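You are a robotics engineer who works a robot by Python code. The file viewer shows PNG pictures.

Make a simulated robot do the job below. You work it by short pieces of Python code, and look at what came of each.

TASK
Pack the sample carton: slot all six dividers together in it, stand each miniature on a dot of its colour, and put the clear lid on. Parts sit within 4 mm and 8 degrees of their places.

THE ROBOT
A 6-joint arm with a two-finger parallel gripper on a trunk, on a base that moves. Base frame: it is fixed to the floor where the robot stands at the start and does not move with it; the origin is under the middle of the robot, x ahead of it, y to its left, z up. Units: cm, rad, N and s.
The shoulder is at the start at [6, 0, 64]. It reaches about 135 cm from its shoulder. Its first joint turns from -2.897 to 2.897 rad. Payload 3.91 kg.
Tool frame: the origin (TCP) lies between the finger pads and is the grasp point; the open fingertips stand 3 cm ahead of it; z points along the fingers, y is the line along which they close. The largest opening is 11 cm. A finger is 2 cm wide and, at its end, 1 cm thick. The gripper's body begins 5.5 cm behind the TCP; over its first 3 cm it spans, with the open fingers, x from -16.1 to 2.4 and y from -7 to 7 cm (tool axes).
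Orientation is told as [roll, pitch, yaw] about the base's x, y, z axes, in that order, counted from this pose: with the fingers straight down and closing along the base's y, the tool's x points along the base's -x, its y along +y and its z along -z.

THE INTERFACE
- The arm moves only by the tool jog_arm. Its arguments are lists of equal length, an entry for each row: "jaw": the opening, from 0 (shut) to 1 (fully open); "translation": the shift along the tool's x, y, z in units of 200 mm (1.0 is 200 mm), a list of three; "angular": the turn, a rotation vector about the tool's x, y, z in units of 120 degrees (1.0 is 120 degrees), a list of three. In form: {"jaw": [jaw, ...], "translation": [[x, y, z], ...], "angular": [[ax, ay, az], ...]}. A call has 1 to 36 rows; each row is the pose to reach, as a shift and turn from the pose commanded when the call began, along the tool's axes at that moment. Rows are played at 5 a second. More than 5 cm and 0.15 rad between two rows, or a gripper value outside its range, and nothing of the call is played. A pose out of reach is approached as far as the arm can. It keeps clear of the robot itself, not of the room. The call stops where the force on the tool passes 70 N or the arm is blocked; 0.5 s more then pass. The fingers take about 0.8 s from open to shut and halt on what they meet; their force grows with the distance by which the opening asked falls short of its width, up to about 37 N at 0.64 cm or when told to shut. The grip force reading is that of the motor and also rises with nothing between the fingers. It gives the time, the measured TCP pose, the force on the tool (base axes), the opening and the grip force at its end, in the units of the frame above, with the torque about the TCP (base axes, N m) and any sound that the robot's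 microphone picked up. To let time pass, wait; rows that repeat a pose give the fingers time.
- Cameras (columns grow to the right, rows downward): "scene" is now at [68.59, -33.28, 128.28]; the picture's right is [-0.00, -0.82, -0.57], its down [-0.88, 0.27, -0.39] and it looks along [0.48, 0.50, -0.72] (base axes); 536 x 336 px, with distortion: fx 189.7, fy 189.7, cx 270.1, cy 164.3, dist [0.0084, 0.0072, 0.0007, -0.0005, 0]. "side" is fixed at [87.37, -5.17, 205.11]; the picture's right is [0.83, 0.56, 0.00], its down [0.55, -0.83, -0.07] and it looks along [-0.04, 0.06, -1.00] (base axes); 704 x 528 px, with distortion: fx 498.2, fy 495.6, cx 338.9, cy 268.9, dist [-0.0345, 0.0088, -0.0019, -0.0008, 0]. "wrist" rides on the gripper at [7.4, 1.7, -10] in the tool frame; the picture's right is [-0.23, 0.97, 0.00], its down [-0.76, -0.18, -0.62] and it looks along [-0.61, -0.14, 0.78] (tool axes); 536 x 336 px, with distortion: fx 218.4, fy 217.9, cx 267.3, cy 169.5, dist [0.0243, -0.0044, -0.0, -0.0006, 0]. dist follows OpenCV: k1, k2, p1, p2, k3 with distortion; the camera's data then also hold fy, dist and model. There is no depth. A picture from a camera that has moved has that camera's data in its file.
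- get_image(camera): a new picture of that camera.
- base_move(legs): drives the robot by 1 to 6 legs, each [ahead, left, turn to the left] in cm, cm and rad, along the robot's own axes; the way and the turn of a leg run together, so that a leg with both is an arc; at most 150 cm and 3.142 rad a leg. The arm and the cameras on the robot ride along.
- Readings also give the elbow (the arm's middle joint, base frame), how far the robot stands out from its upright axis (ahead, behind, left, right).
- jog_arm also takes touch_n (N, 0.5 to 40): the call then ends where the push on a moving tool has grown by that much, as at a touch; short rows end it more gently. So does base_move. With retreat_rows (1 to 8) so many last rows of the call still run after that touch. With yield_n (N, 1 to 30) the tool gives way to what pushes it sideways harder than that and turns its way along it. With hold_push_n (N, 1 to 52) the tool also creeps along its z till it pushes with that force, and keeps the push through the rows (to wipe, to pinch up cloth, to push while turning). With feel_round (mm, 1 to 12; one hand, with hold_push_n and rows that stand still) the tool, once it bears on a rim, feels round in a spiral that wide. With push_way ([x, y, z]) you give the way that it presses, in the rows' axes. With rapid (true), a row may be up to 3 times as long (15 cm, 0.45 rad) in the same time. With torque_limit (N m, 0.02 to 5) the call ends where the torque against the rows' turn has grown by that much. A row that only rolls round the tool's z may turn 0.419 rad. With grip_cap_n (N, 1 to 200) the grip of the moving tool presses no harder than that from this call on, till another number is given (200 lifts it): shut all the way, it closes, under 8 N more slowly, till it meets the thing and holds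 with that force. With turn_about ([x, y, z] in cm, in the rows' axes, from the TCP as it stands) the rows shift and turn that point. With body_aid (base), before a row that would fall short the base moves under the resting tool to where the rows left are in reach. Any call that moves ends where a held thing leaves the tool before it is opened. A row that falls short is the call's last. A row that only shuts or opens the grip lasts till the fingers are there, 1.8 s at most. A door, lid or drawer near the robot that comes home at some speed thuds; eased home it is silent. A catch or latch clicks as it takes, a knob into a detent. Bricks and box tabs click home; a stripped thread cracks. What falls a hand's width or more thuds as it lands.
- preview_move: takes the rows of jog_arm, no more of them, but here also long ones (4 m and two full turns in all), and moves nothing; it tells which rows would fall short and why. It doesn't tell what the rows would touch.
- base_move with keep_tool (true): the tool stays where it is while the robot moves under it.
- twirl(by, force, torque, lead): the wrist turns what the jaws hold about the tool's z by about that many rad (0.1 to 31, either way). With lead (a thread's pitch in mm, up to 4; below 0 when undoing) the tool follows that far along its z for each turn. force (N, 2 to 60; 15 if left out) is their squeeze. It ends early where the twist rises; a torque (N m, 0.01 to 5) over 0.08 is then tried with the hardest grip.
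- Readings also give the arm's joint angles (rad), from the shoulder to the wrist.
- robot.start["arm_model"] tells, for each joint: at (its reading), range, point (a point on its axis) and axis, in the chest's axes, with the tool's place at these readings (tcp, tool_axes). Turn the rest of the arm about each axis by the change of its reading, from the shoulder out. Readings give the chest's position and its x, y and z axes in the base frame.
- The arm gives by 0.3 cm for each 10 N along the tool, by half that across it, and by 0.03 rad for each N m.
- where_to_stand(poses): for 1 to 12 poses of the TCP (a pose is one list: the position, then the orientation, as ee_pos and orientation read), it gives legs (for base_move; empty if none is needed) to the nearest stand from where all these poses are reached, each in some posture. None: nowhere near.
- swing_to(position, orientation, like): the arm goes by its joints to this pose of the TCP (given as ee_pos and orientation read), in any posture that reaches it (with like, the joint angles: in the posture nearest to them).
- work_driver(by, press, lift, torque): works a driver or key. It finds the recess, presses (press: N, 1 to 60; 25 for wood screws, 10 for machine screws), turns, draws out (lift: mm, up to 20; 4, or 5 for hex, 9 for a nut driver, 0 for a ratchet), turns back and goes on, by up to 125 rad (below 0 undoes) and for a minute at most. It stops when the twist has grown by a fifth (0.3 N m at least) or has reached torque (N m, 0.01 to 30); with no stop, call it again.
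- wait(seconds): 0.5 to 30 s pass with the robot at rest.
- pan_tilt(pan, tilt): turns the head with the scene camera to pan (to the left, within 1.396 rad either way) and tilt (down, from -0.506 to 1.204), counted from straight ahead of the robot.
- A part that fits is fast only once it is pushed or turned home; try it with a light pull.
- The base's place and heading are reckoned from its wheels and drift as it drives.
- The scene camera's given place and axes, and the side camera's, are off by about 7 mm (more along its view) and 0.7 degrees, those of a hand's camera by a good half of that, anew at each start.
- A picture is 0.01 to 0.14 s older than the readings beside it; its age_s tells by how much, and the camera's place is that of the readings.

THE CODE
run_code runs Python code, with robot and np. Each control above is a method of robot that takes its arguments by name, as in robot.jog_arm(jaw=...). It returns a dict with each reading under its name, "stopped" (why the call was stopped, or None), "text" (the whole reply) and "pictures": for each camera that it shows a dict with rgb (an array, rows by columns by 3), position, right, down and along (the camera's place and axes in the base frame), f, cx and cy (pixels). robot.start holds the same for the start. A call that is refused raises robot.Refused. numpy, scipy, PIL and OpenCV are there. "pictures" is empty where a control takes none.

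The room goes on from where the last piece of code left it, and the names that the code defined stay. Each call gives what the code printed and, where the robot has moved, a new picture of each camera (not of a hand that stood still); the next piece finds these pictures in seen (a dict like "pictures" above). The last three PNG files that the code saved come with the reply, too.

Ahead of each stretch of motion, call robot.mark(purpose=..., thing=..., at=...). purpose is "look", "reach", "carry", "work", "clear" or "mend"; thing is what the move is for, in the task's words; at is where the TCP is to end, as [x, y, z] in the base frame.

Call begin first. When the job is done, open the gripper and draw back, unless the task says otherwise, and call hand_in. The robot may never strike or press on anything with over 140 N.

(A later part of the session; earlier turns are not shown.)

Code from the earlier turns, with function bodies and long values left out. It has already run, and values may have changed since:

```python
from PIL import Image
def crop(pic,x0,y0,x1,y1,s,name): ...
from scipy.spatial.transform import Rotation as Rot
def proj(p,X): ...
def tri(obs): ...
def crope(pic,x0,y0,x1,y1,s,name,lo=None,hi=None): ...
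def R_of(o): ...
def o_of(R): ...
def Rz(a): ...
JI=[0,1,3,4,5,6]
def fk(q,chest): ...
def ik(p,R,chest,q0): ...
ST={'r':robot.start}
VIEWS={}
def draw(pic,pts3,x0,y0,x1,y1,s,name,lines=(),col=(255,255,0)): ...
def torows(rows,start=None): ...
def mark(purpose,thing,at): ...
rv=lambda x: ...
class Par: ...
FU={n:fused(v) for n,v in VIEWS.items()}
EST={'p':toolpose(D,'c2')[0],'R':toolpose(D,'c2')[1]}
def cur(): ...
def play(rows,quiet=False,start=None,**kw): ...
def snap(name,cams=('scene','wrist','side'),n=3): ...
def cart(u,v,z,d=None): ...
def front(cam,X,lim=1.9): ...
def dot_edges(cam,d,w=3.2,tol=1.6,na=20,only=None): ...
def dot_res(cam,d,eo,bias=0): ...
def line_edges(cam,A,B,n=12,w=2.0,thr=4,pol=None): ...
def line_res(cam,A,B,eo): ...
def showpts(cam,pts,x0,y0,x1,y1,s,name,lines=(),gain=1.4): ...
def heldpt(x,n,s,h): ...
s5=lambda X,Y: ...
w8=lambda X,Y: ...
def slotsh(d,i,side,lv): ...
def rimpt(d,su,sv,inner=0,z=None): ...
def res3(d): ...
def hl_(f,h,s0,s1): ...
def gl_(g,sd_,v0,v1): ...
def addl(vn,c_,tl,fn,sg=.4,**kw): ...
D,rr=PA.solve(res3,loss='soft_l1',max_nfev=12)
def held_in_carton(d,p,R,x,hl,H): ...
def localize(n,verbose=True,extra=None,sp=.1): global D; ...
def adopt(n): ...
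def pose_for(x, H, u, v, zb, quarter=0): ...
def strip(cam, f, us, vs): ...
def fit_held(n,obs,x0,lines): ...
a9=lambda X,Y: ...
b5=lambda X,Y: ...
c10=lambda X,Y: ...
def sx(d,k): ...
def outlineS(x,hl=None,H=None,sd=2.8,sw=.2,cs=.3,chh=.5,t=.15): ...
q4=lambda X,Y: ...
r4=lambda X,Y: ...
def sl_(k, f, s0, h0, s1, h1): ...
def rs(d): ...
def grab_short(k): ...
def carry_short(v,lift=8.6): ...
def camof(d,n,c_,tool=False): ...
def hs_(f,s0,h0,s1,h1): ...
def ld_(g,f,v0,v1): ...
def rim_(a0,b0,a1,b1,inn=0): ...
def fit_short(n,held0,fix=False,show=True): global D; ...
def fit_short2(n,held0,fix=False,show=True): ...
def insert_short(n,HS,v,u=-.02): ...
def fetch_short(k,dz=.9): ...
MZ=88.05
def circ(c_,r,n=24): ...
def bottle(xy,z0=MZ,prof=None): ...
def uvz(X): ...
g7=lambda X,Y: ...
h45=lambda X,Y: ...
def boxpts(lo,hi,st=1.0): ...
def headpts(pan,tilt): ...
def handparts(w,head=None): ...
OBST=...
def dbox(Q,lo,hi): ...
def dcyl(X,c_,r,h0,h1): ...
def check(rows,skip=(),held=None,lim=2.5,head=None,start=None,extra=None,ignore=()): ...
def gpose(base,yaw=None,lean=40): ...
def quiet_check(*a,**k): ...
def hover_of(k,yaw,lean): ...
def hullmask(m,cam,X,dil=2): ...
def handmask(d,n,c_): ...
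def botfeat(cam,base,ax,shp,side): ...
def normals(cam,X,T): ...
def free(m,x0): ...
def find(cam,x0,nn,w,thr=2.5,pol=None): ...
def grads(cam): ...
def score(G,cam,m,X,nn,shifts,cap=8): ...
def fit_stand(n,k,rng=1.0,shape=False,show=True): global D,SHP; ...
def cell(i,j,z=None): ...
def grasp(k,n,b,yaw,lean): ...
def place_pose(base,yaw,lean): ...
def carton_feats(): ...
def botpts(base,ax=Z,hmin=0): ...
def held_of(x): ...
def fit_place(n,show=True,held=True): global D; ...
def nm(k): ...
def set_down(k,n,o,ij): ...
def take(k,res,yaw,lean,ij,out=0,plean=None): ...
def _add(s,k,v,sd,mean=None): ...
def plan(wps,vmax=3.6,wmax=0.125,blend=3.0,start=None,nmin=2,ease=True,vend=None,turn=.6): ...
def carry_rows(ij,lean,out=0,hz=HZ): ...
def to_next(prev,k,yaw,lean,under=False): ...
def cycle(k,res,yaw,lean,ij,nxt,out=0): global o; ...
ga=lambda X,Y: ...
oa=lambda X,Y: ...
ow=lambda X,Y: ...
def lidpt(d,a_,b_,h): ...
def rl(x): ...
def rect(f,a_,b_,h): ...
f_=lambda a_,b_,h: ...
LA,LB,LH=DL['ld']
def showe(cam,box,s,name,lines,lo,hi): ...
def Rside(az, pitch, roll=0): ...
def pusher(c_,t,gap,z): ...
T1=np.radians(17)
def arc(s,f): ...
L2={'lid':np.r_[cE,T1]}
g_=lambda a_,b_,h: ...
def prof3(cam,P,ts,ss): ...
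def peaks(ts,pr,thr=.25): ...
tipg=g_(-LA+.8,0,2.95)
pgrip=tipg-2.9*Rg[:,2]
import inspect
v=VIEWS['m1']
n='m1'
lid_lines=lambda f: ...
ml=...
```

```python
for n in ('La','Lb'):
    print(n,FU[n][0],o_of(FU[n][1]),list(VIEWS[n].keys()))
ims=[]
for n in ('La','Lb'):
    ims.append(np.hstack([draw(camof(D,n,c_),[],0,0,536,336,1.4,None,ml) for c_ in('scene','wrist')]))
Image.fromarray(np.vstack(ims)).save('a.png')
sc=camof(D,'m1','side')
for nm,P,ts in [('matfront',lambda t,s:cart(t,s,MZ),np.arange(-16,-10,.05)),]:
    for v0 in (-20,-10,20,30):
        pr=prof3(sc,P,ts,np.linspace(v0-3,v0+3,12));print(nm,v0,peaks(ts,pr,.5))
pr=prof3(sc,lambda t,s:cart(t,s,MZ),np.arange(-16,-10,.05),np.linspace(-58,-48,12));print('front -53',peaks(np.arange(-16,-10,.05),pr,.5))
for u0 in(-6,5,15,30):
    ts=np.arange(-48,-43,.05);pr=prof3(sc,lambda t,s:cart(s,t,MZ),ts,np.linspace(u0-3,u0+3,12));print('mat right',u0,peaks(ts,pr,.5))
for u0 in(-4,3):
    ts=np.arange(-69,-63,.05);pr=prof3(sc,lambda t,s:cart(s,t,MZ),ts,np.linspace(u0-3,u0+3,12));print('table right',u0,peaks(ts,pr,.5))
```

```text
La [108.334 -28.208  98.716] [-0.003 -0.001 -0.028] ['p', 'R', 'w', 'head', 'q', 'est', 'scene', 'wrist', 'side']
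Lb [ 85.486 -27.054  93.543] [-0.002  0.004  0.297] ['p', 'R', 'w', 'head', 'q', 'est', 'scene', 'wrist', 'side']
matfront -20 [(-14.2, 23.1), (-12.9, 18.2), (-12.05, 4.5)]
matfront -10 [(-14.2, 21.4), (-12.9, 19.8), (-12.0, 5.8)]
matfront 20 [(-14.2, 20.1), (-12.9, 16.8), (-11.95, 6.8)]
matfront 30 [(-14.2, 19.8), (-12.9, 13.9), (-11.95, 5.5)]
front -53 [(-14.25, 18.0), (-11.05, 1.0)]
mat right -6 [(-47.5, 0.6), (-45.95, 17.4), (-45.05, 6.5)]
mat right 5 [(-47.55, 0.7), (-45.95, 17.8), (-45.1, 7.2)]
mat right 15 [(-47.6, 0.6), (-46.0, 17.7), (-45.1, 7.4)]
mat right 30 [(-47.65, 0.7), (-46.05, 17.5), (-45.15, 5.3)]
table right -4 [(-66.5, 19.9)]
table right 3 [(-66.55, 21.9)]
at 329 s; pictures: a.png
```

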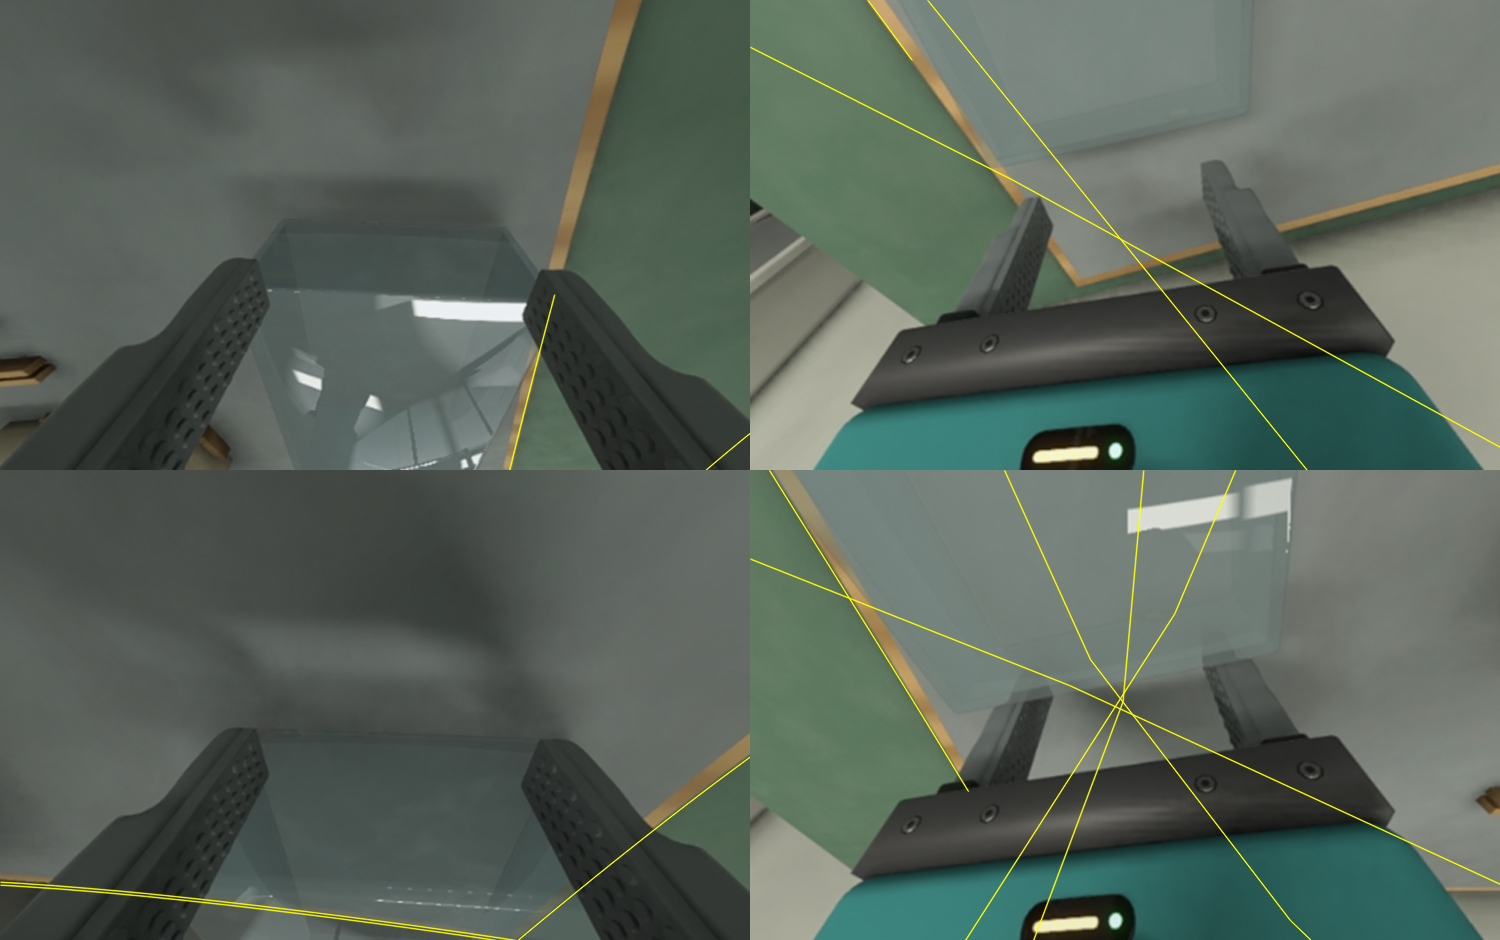

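```python
n='m1'
def wl(d):
    tz=d['tz'][0];mf,mr,tf,tr,th=d['ed']
    c2=lambda u,v,z:cart(*(Rz(th)@[u,v,0])[:2],z)
    f=lambda a,b,h:lidpt(d,a,b,h);la,lb,lh=d['ld']
    return {'mf':(c2(mf,mr+.5,MZ),c2(mf,mr+2.5,MZ)),'mf2':(c2(mf,-24,MZ),c2(mf,30,MZ)),'mr':(c2(mf+.5,mr,MZ),c2(mf+30,mr,MZ)),
      'tf':(c2(tf,tr+1,tz),c2(tf,-45,tz)),'tf2':(c2(tf,-24,tz),c2(tf,30,tz)),'tr':(c2(tf+1,tr,tz),c2(tf+18,tr,tz)),
      'mr_s':(c2(mf+.5,mr,MZ),c2(mf+5,mr,MZ)),'tr_s':(c2(tf+5,tr,tz),c2(tf+18,tr,tz)),'tf_s':(c2(tf,tr+6,tz),c2(tf,-45,tz)),
      'lnt':(f(-la,-lb+.5,lh),f(-la,lb-.5,lh)),'lnb':(f(-la,-lb+.5,0),f(-la,lb-.5,0)),'lrb':(f(-la+.5,-lb,0),f(la-.5,-lb,0)),'lrt':(f(-la+.5,-lb,lh),f(la-.5,-lb,lh)),
      'llb':(f(-la+.5,lb,0),f(la-.5,lb,0)),'lfb':(f(la,-lb+.5,0),f(la,lb-.5,0)),'lft':(f(la,-lb+.5,lh),f(la,lb-.5,lh)),'lv':(f(-la,-lb,.4),f(-la,-lb,lh-.4)),'lrb_s':(f(-la+.5,-lb,0),f(-la+8,-lb,0))}
use={'side':['mf','mf2','mr','tf2','tr_s','tf_s','lnt','lrt','llb','lfb'],'scene':['mf','mr_s','tf','tr','lv','lrb_s'],'wrist':['mf','mr_s','tr']}
Q=Par();Q.add('tz',[MZ-.3],.5);Q.add('ed',[-12.9,-45.95,-14.2,-66.5,0],[.5,.5,.5,.5,.01]);Q.add('lid',L2['lid'],[.5,.5,.03]);Q.add('ld',[LA,LB,LH],.08)
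Q.add('dr',[0,0,0],[1.5,1.5,.02]);Q.add('e',np.zeros(6),[.05,.05,.08,.003,.003,.003]);Q.add('hb'+n,D['hb_last'],.004)
CH=np.array(ST['r']['chest position'])
def full(x):
    d=dict(D,**x);p,R=FU[n];Rd=Rz(x['dr'][2]);p2=CH+Rd@(p-CH)+[x['dr'][0],x['dr'][1],0]+x['e'][:3]
    d['v'+n]=np.r_[p2-p,Rot.from_matrix(rv(x['e'][3:])@Rd).as_rotvec()];return d
# coarse start from corners
obs=[('scene',lambda d:cart(d['ed'][0],d['ed'][1],MZ),(368/2.6-.5,152/2.6-.5)),('scene',lambda d:cart(d['ed'][2],d['ed'][3],d['tz'][0]),(957/2.6-.5,322/2.6-.5)),
 ('wrist',lambda d:cart(d['ed'][0],d['ed'][1],MZ),(170+694/3.4-.5,40+217/3.4-.5)),('wrist',lambda d:cart(d['ed'][2],d['ed'][3],d['tz'][0]),(170+93/3.4-.5,40+196/3.4-.5))]
def f0(x):
    d=full(x);return np.r_[np.concatenate([proj(camof(d,n,c_),g(d))[0]-uv for c_,g,uv in obs]),(x['ed'][:4]-[-12.9,-45.95,-14.2,-66.5])/.1]
x,r_=Q.solve(f0);print(x['dr'],x['tz'],f0(x))
for w in(3,1.5):
    d=full(x);Ls=wl(d);EO={(c_,k):line_edges(camof(d,n,c_),*Ls[k],12,w,3) for c_ in use for k in use[c_]}
    def f(x):
        d=full(x);Ls=wl(d);return np.concatenate([line_res(camof(d,n,c_),*Ls[k],eo)/(.4 if c_=='side' else .7) for (c_,k),eo in EO.items()])
    x,r_=Q.solve(f,loss='soft_l1')
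print({k:np.round(v,3) for k,v in x.items()});print(Q.d(Q.cov)['dr'])
d=full(x);Ls=wl(d);print({k:(len(eo[1]),np.round(line_res(camof(d,n,k[0]),*Ls[k[1]],eo).mean(),2) if len(eo[1]) else None) for k,eo in EO.items()})
ll=lid_lines(lambda a,b,h:lidpt(d,a,b,h))
draw(camof(d,n,'scene'),[],0,0,536,200,2.6,'a.png',ll+[Ls[k] for k in use['scene']])
draw(camof(d,n,'wrist'),[],170,40,536,300,3.4,'b.png',ll+[Ls[k] for k in use['wrist']+['tf']])
XM1=x
```

```text
[ 0.563 -0.06   0.004] [87.518] [-0.486  0.652  0.075  0.131 -0.463  0.805  0.124  0.134  0.02   0.005 -0.044  0.001]
{'tz': array([87.123]), 'ed': array([-12.909, -45.941, -14.399, -66.953,  -0.001]), 'lid': array([ 73.793, -31.088,   0.299]), 'ld': array([10.566,  6.766,  5.899]), 'dr': array([ 0.484,  0.146, -0.002]), 'e': array([ 0.001,  0.   ,  0.174,  0.001,  0.   , -0.   ]), 'hbm1': array([ 0.004, -0.004])}
[0.106 0.244 0.004]
{('side', 'mf'): (12, np.float64(0.13)), ('side', 'mf2'): (12, np.float64(-0.0)), ('side', 'mr'): (12, np.float64(0.04)), ('side', 'tf2'): (12, np.float64(-0.03)), ('side', 'tr_s'): (12, np.float64(0.02)), ('side', 'tf_s'): (12, np.float64(0.02)), ('side', 'lnt'): (12, np.float64(-0.07)), ('side', 'lrt'): (12, np.float64(-0.04)), ('side', 'llb'): (11, np.float64(-0.01)), ('side', 'lfb'): (12, np.float64(0.04)), ('scene', 'mf'): (12, np.float64(-0.15)), ('scene', 'mr_s'): (8, np.float64(-0.0)), ('scene', 'tf'): (12, np.float64(0.01)), ('scene', 'tr'): (6, np.float64(-0.14)), ('scene', 'lv'): (12, np.float64(0.1)), ('scene', 'lrb_s'): (7, np.float64(0.29)), ('wrist', 'mf'): (12, np.float64(0.05)), ('wrist', 'mr_s'): (12, np.float64(-0.06)), ('wrist', 'tr'): (10, np.float64(0.07))}
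at 329 s; pictures: a.png, b.png
```

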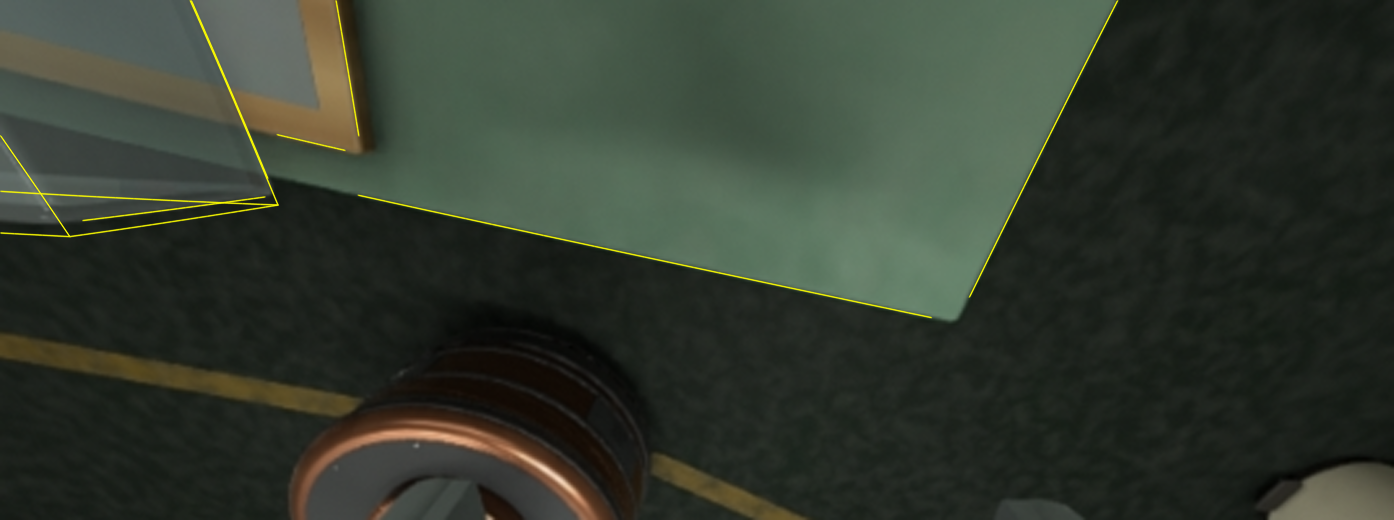

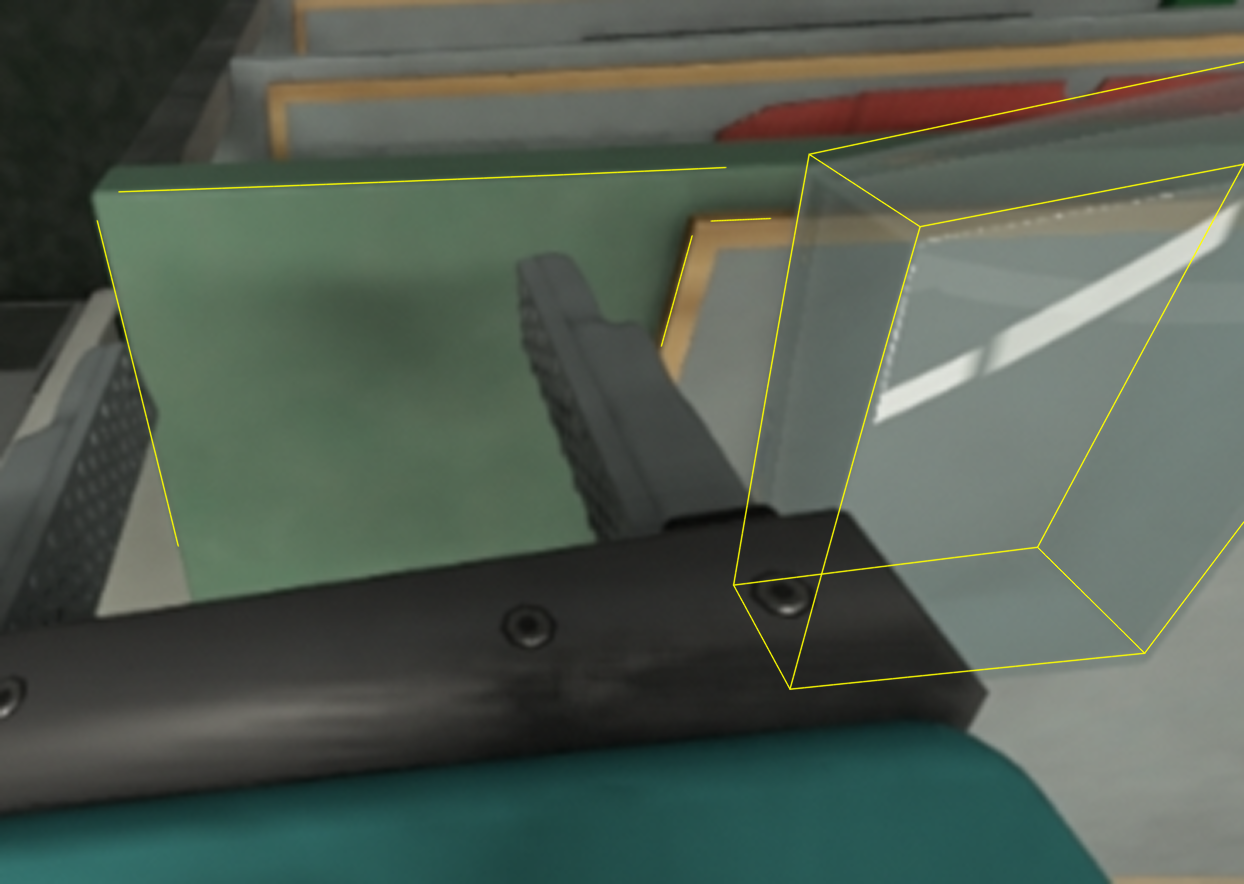

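```python
DR={'t':np.array([.5,.05,0.])}
def meas():
    r=ST['r']; return np.array(r['ee_pos'],float)+DR['t'],R_of(r['orientation'])
def avg(cam,n=6):
    ps=[robot.get_image(camera=cam)['pictures'][cam] for i in range(n)]
    p=dict(ps[-1]); p['rgb']=np.clip(np.mean([q['rgb'].astype(float) for q in ps],0)+.5,0,255).astype(np.uint8)
    if cam!='side': p['position']=np.array(p['position'])+DR['t']
    return p
src=inspect.getsource(check).replace("ch=np.array(ST['r']['chest position'])","ch=np.array(ST['r']['chest position'])+DR['t']");exec(src)
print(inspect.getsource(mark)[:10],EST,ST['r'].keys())
EST.update(p=FU['m1'][0]+DR['t'],R=FU['m1'][1])
OBST['table']=([-14.45,-66.9,0],[45,150,88.05])
nearc=lidpt(XM1,-XM1['ld'][0],0,0);print(nearc,g_(-LA,0,0),uvz(nearc))
print(ST['r'].get('chest x axis'),[ (k,v) for k,v in ST['r'].items() if 'chest' in k])
CH=np.array(ST['r']['chest position'])+DR['t'];q0=np.array(ST['r']['joint angles'])[JI]
print(fk(q0,CH)[0],cur()[0],o_of(fk(q0,CH)[1]),o_of(cur()[1]))
RG=Rside(np.degrees(.299),3)
ppre=nearc+[0,0,LH/2]-RG[:,2]*(2.9+2.2)
q1,e=ik(ppre,RG,CH,np.array([0.31,-0.18,2.43,2.24,0.82,-0.91]));print(ppre,q1,e)
for s in np.linspace(0,1,11):
    p,R,J=fk(q0*(1-s)+q1*s,CH);print(round(s,1),uvz(p),R[:,2],R[:,1])
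```

```text
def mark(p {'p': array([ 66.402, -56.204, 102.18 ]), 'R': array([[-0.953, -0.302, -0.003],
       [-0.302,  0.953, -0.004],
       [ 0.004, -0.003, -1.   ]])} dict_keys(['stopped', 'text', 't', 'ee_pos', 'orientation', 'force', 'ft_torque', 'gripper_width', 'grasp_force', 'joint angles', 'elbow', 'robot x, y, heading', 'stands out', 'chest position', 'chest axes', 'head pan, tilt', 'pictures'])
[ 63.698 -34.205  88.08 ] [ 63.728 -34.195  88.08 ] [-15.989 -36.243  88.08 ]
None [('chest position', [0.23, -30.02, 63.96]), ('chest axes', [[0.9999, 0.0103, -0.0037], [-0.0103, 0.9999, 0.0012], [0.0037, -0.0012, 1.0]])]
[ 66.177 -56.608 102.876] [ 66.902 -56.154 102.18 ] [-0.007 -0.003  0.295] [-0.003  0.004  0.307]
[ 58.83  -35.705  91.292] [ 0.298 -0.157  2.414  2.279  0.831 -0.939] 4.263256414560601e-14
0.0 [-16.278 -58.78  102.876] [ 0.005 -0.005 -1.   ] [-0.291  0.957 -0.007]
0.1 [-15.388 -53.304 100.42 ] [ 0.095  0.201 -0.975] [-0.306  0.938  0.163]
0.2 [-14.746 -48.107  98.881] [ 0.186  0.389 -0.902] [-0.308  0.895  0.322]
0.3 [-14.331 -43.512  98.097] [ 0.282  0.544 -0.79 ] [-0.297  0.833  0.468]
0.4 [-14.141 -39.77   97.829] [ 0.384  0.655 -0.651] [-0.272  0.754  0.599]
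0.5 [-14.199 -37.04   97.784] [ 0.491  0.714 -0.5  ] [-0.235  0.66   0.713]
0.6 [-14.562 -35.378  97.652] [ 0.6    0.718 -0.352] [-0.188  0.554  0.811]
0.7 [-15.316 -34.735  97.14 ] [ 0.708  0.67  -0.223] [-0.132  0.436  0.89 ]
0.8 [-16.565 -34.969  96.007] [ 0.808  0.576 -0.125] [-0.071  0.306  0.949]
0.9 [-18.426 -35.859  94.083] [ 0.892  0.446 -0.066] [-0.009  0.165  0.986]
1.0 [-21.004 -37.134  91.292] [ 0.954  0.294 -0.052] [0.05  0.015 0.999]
at 329 s; pictures: none, as the robot has not moved
```

```python
CAx=np.array(ST['r']['chest axes']).T
def fkw(q):
    p,R,J=fk(q,np.zeros(3));return CH+CAx@p,CAx@R,CH+J@CAx.T
def ikw(p,R,q): return ik(CAx.T@(p-CH),CAx.T@R,np.zeros(3),q)
print(fkw(q0)[0],cur()[0])
def lidclear(rows,d=None):
    x,y,t=(d or L2)['lid'];out={}
    for i,(p,R,j) in enumerate(rows):
        for k,(G,r) in handparts(j*11).items():
            X=(p+G@R.T-[x,y,0])@Rz(t);dd=dbox(X,[-LA,-LB,88],[LA,LB,MZ+LH+.1]).min()-r
            if dd<out.get(k,(9,))[0]: out[k]=(round(float(dd),1),i)
    return out
def bez(P,s):
    P=[np.array(p,float) for p in P]
    while len(P)>1: P=[P[i]*(1-s)+P[i+1]*s for i in range(len(P)-1)]
    return P[0]
def timed(fun,vmax=3.6,wmax=.125,a=2.4,b=3.0):
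    S=np.linspace(0,1,300);Dn=[fun(s) for s in S]
    ds=[max(np.linalg.norm(Dn[i+1][0]-Dn[i][0])/vmax,Rot.from_matrix(Dn[i+1][1]@Dn[i][1].T).magnitude()/wmax,1e-9) for i in range(len(S)-1)]
    cs=np.r_[0,np.cumsum(ds)];T=cs[-1];N=max(2,int(np.ceil(T)))
    while True:
        i=np.arange(N);w=np.minimum(1,np.minimum((i+.8)/a,(N-1-i+.5)/b))
        if w.sum()>=T: break
        N+=1
    return [fun(np.interp(t,cs,S)) for t in np.cumsum(w)/w.sum()*T]
p0,R0_=cur()
ppre=nearc+[0,0,LH/2]-RG[:,2]*(2.9+2.0);ppre[2]=nearc[2]+LH/2+.15
q1,_=ikw(ppre,RG,q1);qa,_=ikw(p0,R0_,q0)
def fun(s):
    sr=min(1,s/.9);sr=sr*(1.15-.15*sr)
    R=fkw(qa*(1-sr)+q1*sr)[1]
    return bez([p0,cart(-19,-49,101),cart(-24,-39,98),ppre-RG[:,2]*3.,ppre],s),R,.73
rows=timed(fun);print(len(rows));print(lidclear(rows));check(rows,lim=4)
for p,R,j in rows[::2]: print(uvz(p),R[:,2])
print(robot.preview_move(**torows(rows))['text'])
```

```text
[ 66.589 -55.978 102.602] [ 66.902 -56.154 102.18 ]
21
{'fingers': (2.0, 20), 'head': (6.8, 14)}
  near: {'fingers/table': (3.4, 20)} | q5 min 0.83 max joint step 0.13
[-15.7   -57.89  102.111] [ 0.013  0.034 -0.999]
[-16.806 -55.05  101.666] [ 0.097  0.228 -0.969]
[-18.149 -51.759 100.956] [ 0.198  0.431 -0.88 ]
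[-19.483 -48.56  100.005] [ 0.307  0.591 -0.746]
[-20.701 -45.596  98.812] [ 0.425  0.693 -0.583]
[-21.7   -42.994  97.406] [ 0.548  0.727 -0.414]
[-22.385 -40.85   95.853] [ 0.67   0.694 -0.262]
[-22.681 -39.217  94.264] [ 0.784  0.604 -0.144]
[-22.529 -38.097  92.795] [ 0.88   0.47  -0.073]
[-21.968 -37.472  91.74 ] [ 0.945  0.323 -0.052]
[-20.807 -37.099  91.175] [ 0.954  0.294 -0.052]
every row is in reach
at 329 s; pictures: scene, wrist, side
```

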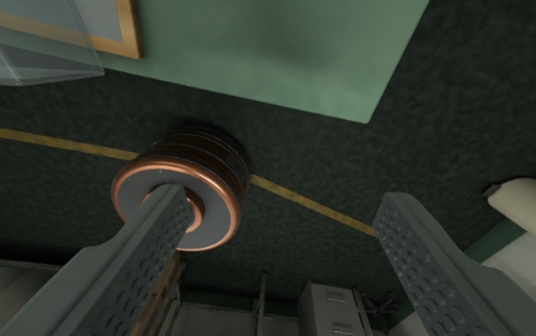

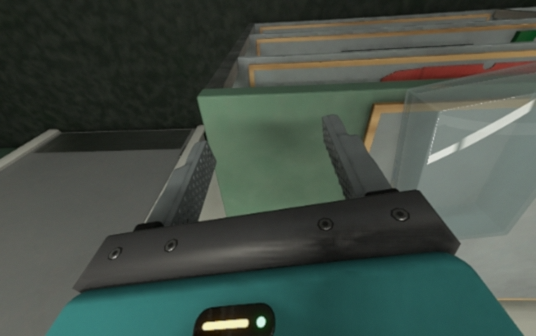

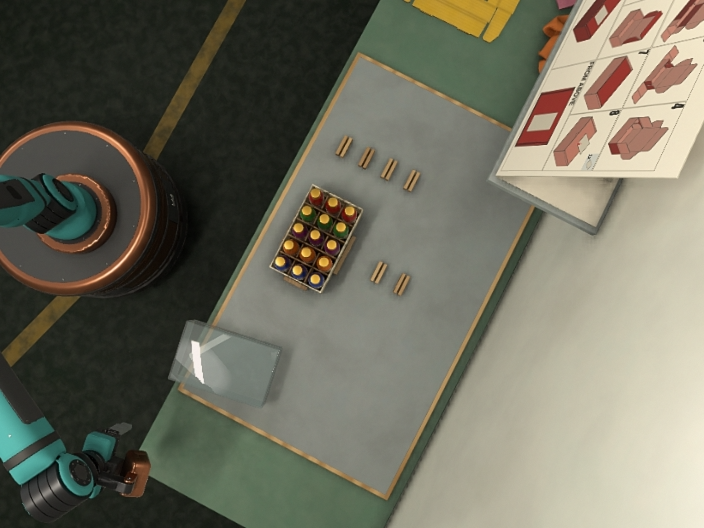

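```python
mark('reach','clear lid',ppre+RG[:,2]*2.7-DR['t'])
r=play(rows)
snap('p1');n='p1';D['v'+n]=np.zeros(6);D['hb'+n]=D['hb_last'].copy()
ll=lid_lines(g_)
draw(camof(D,n,'scene'),[],0,0,536,336,2.4,'a.png',ll);draw(camof(D,n,'wrist'),[],0,0,536,336,2.4,'b.png',ll)
crop(VIEWS[n]['side'],40,230,380,450,4,'c.png')
print(FU[n][0],ppre)
```

```text
t 334.8 pos [58.56, -35.83, 91.33] ori [1.519, -0.003, -1.274] F [-1.5, 0.2, -0.5] T [0.02, 0.02, 0.04] w 7.98 gf 0.1 stopped None
   rows 21 read-aim [ 0.039 -0.133  0.155] [-0.003 -0.001 -0.002]
[ 59.013 -35.791  91.327] [ 59.021 -35.647  91.175]
at 335 s; pictures: scene, wrist, side, a.png, b.png, c.png
```

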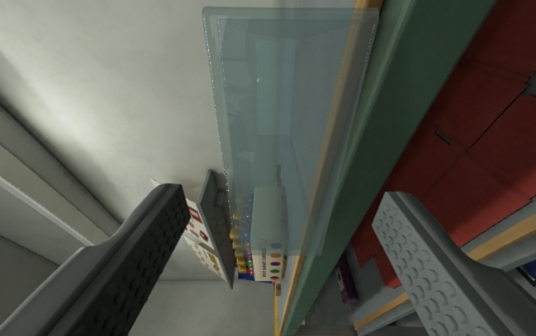

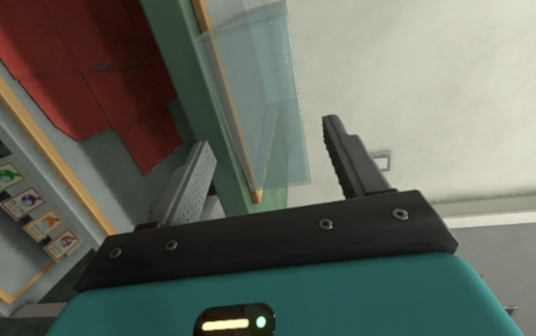

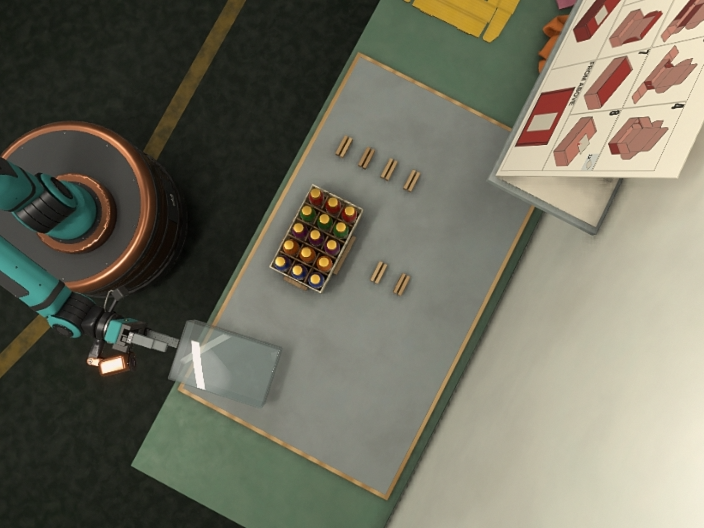

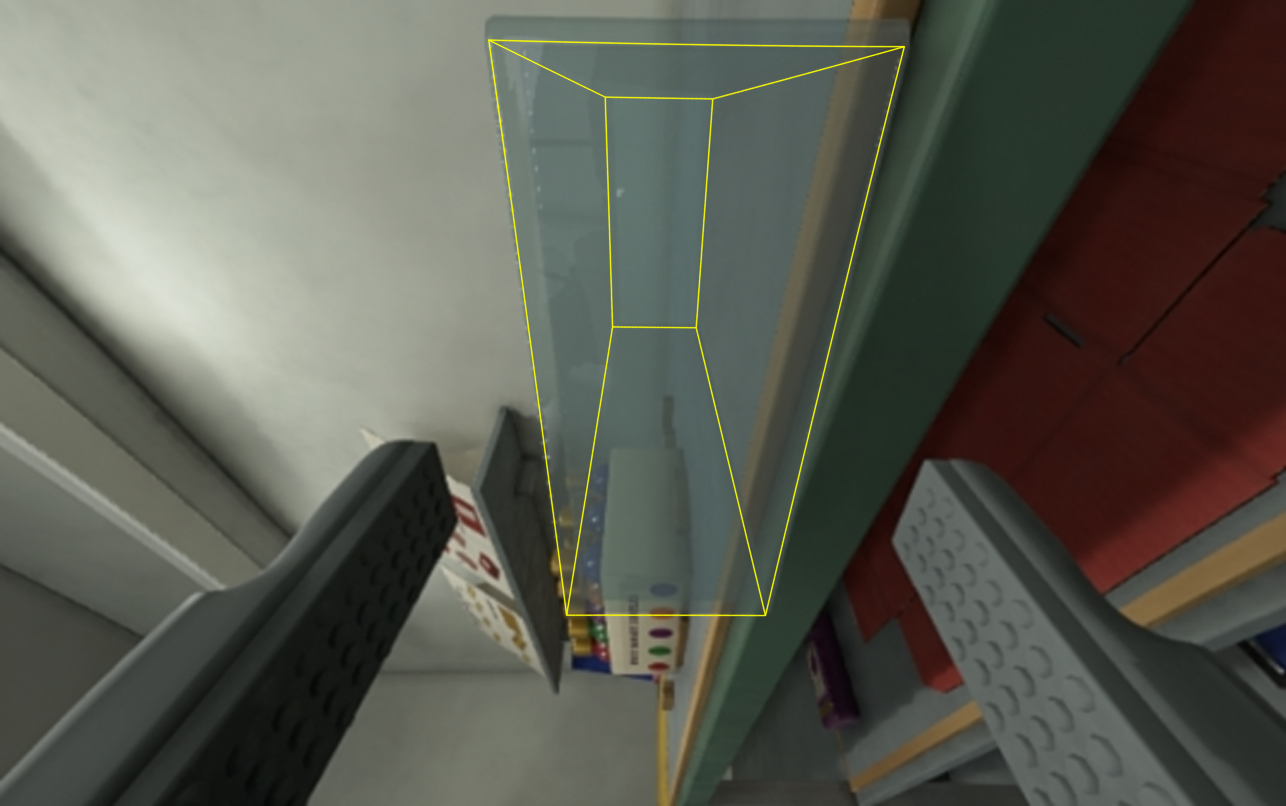

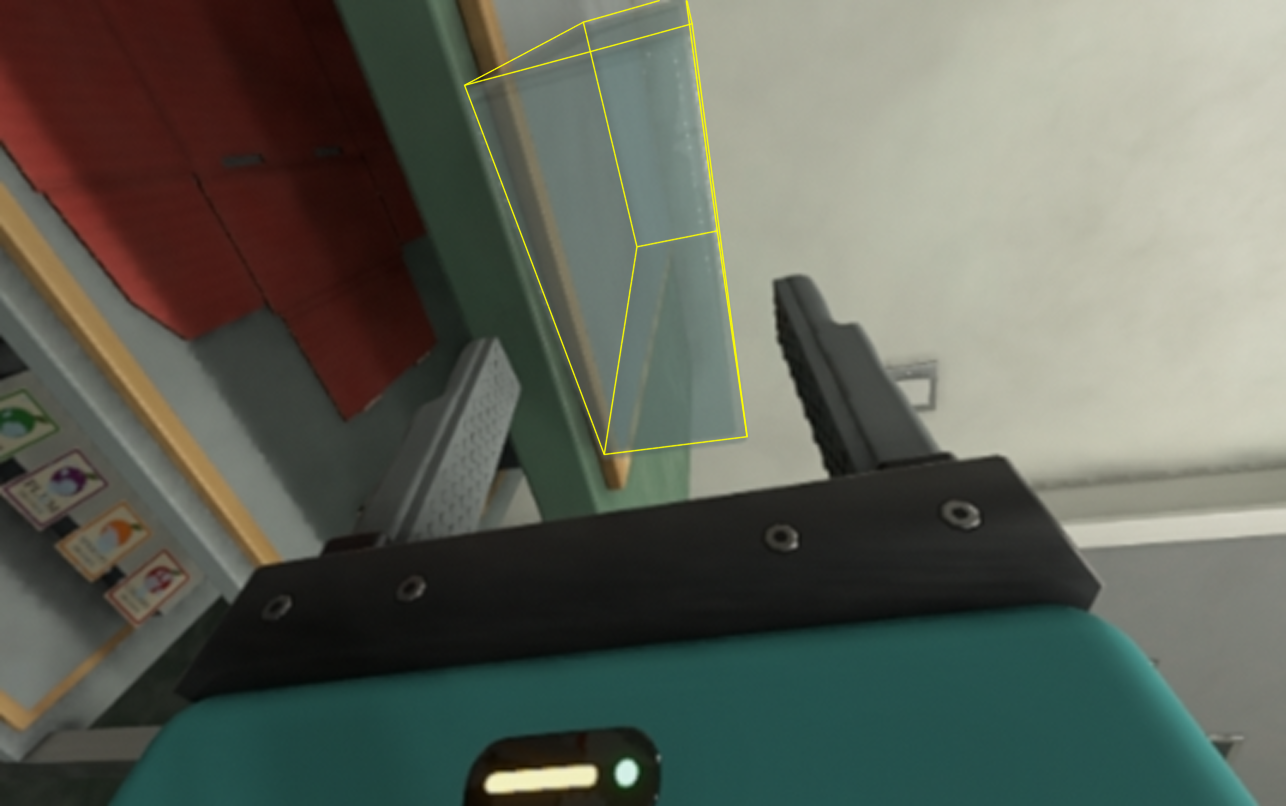

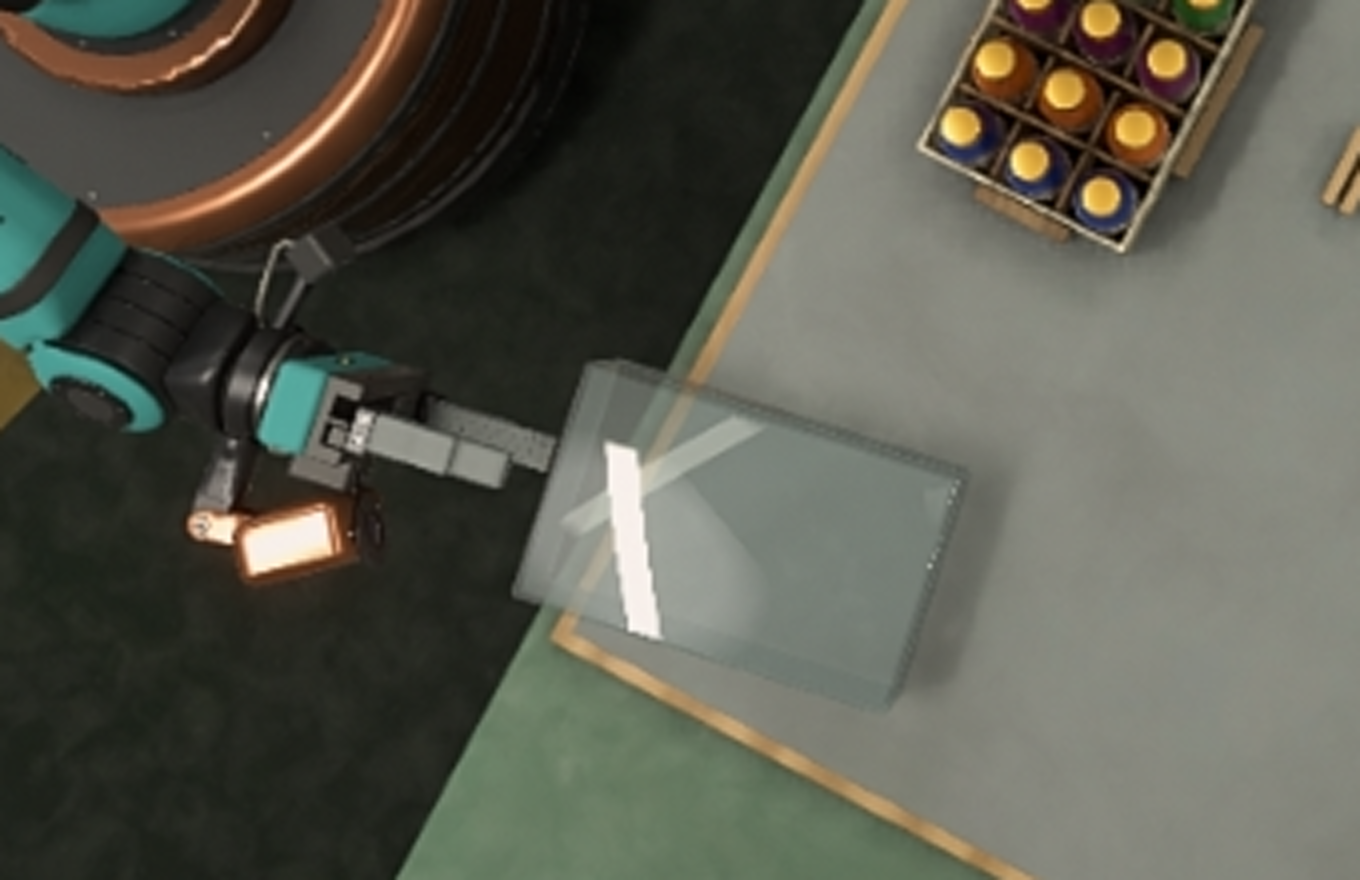

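```python
VIEWS['p1']['scene']=avg('scene',10);VIEWS['p1']['wrist']=avg('wrist',10)
v=VIEWS['p1']
crope(v['scene'],190,0,400,110,6.5,'a.png',40,190)
crope(v['scene'],190,160,400,300,6.5,'b.png',30,190)
crope(v['wrist'],170,0,370,210,5.5,'c.png',40,210)
```

```text
at 335 s; pictures: a.png, b.png, c.png
```

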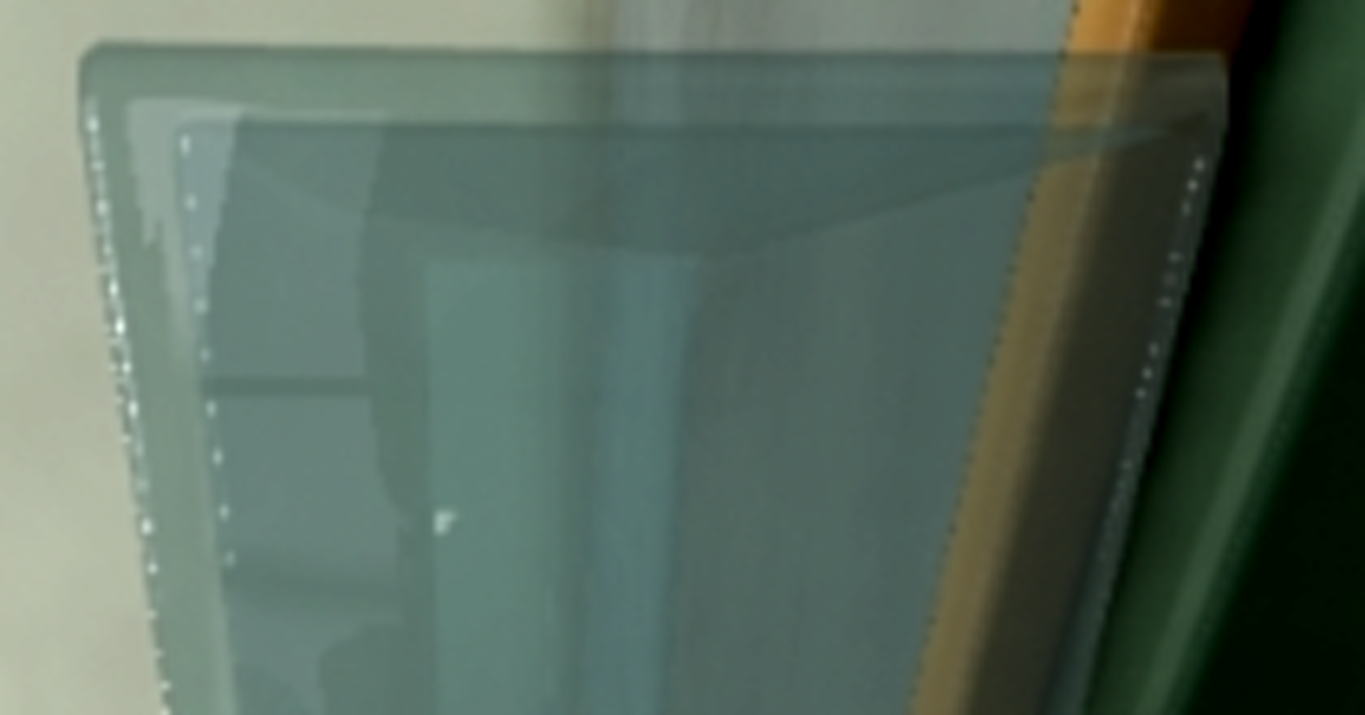

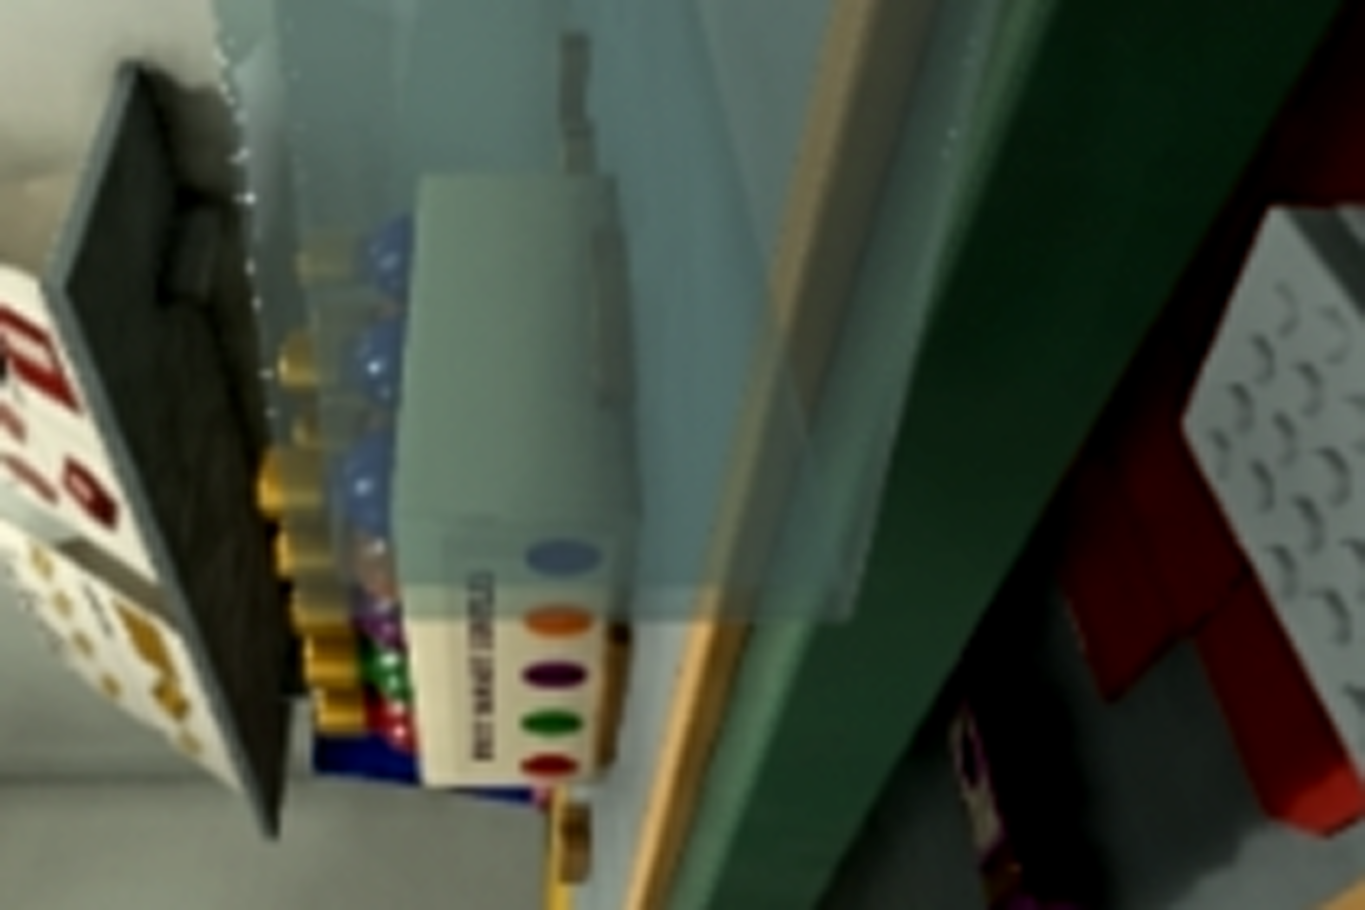

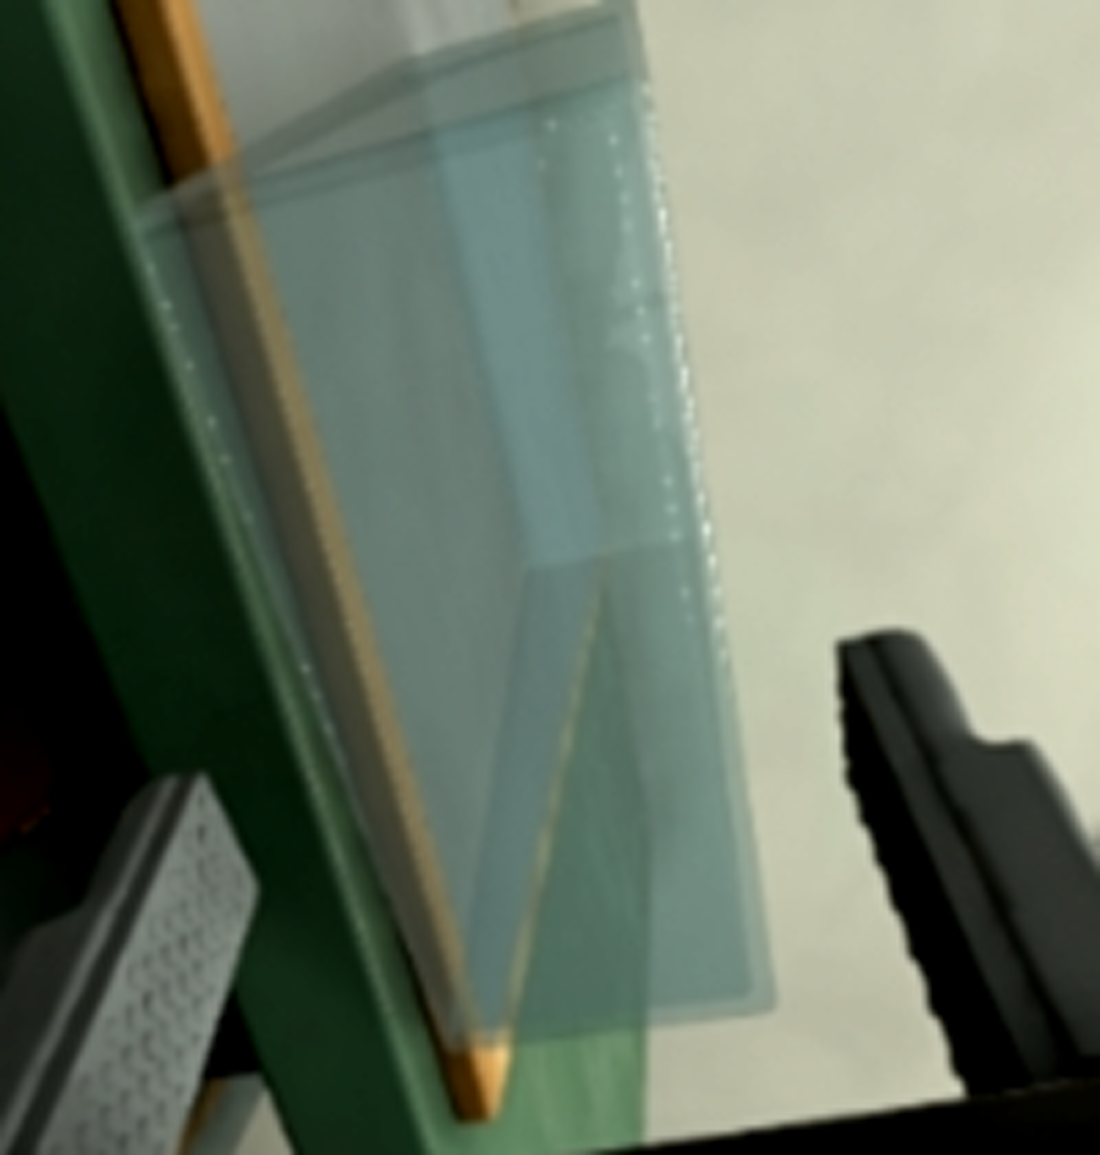

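```python
n='p1';cs,cw=camof(D,n,'scene',True),camof(D,n,'wrist',True)
px=lambda x0,y0,s,x,y:(x0+(x+.5)/s-.5,y0+(y+.5)/s-.5)
print(tri([(cs,px(190,160,6.5,1270,207)),(cw,px(170,0,5.5,259,887))]))
print(tri([(cs,px(190,160,6.5,1182,420)),(cw,px(170,0,5.5,200,773))]))
# near wall corners
for nm,a_,b_ in [('top right',px(190,0,6.5,78,42),px(170,0,5.5,777,1010)),('bot right',px(190,0,6.5,1238,55),px(170,0,5.5,447,1052)),
  ('bot left',px(190,160,6.5,848,622),px(170,0,5.5,132,208)),('inner top right',px(190,0,6.5,180,122),px(170,0,5.5,752,992))]:
    print(nm,tri([(cs,a_),(cw,b_)]))
p,R=FU[n]
for a_,b_,h in[(-LA,-LB,LH),(-LA,-LB,0),(-LA,LB,0)]: print(R.T@(g_(a_,b_,h)-p))
crope(v['scene'],120,160,240,260,9,'a.png',10,200)
crope(v['wrist'],300,95,370,165,12,'b.png',0,200)
```

```text
(array([-0.987, -4.038,  2.8  ]), [array([0.2, 0. ]), array([ 0.1, -0.1])])
(array([ 0.91 , -4.094,  2.831]), [array([0.9, 0.2]), array([ 0.4, -0.3])])
top right (array([-6.859,  2.879,  4.848]), [array([0.5, 0.2]), array([0.1, 0. ])])
bot right (array([-6.882, -3.093,  5.187]), [array([ 1.3, -0.2]), array([ 0.3, -0.2])])
bot left (array([ 6.762, -3.025,  5.13 ]), [array([-0.5, -0.2]), array([-0.5,  0.2])])
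inner top right (array([-6.581,  2.493,  5.118]), [array([-0.1, -0.1]), array([-0., -0.])])
[-6.6    2.883  4.827]
[-6.587 -3.     5.133]
[ 6.886 -2.968  5.143]
at 335 s; pictures: a.png, b.png
```

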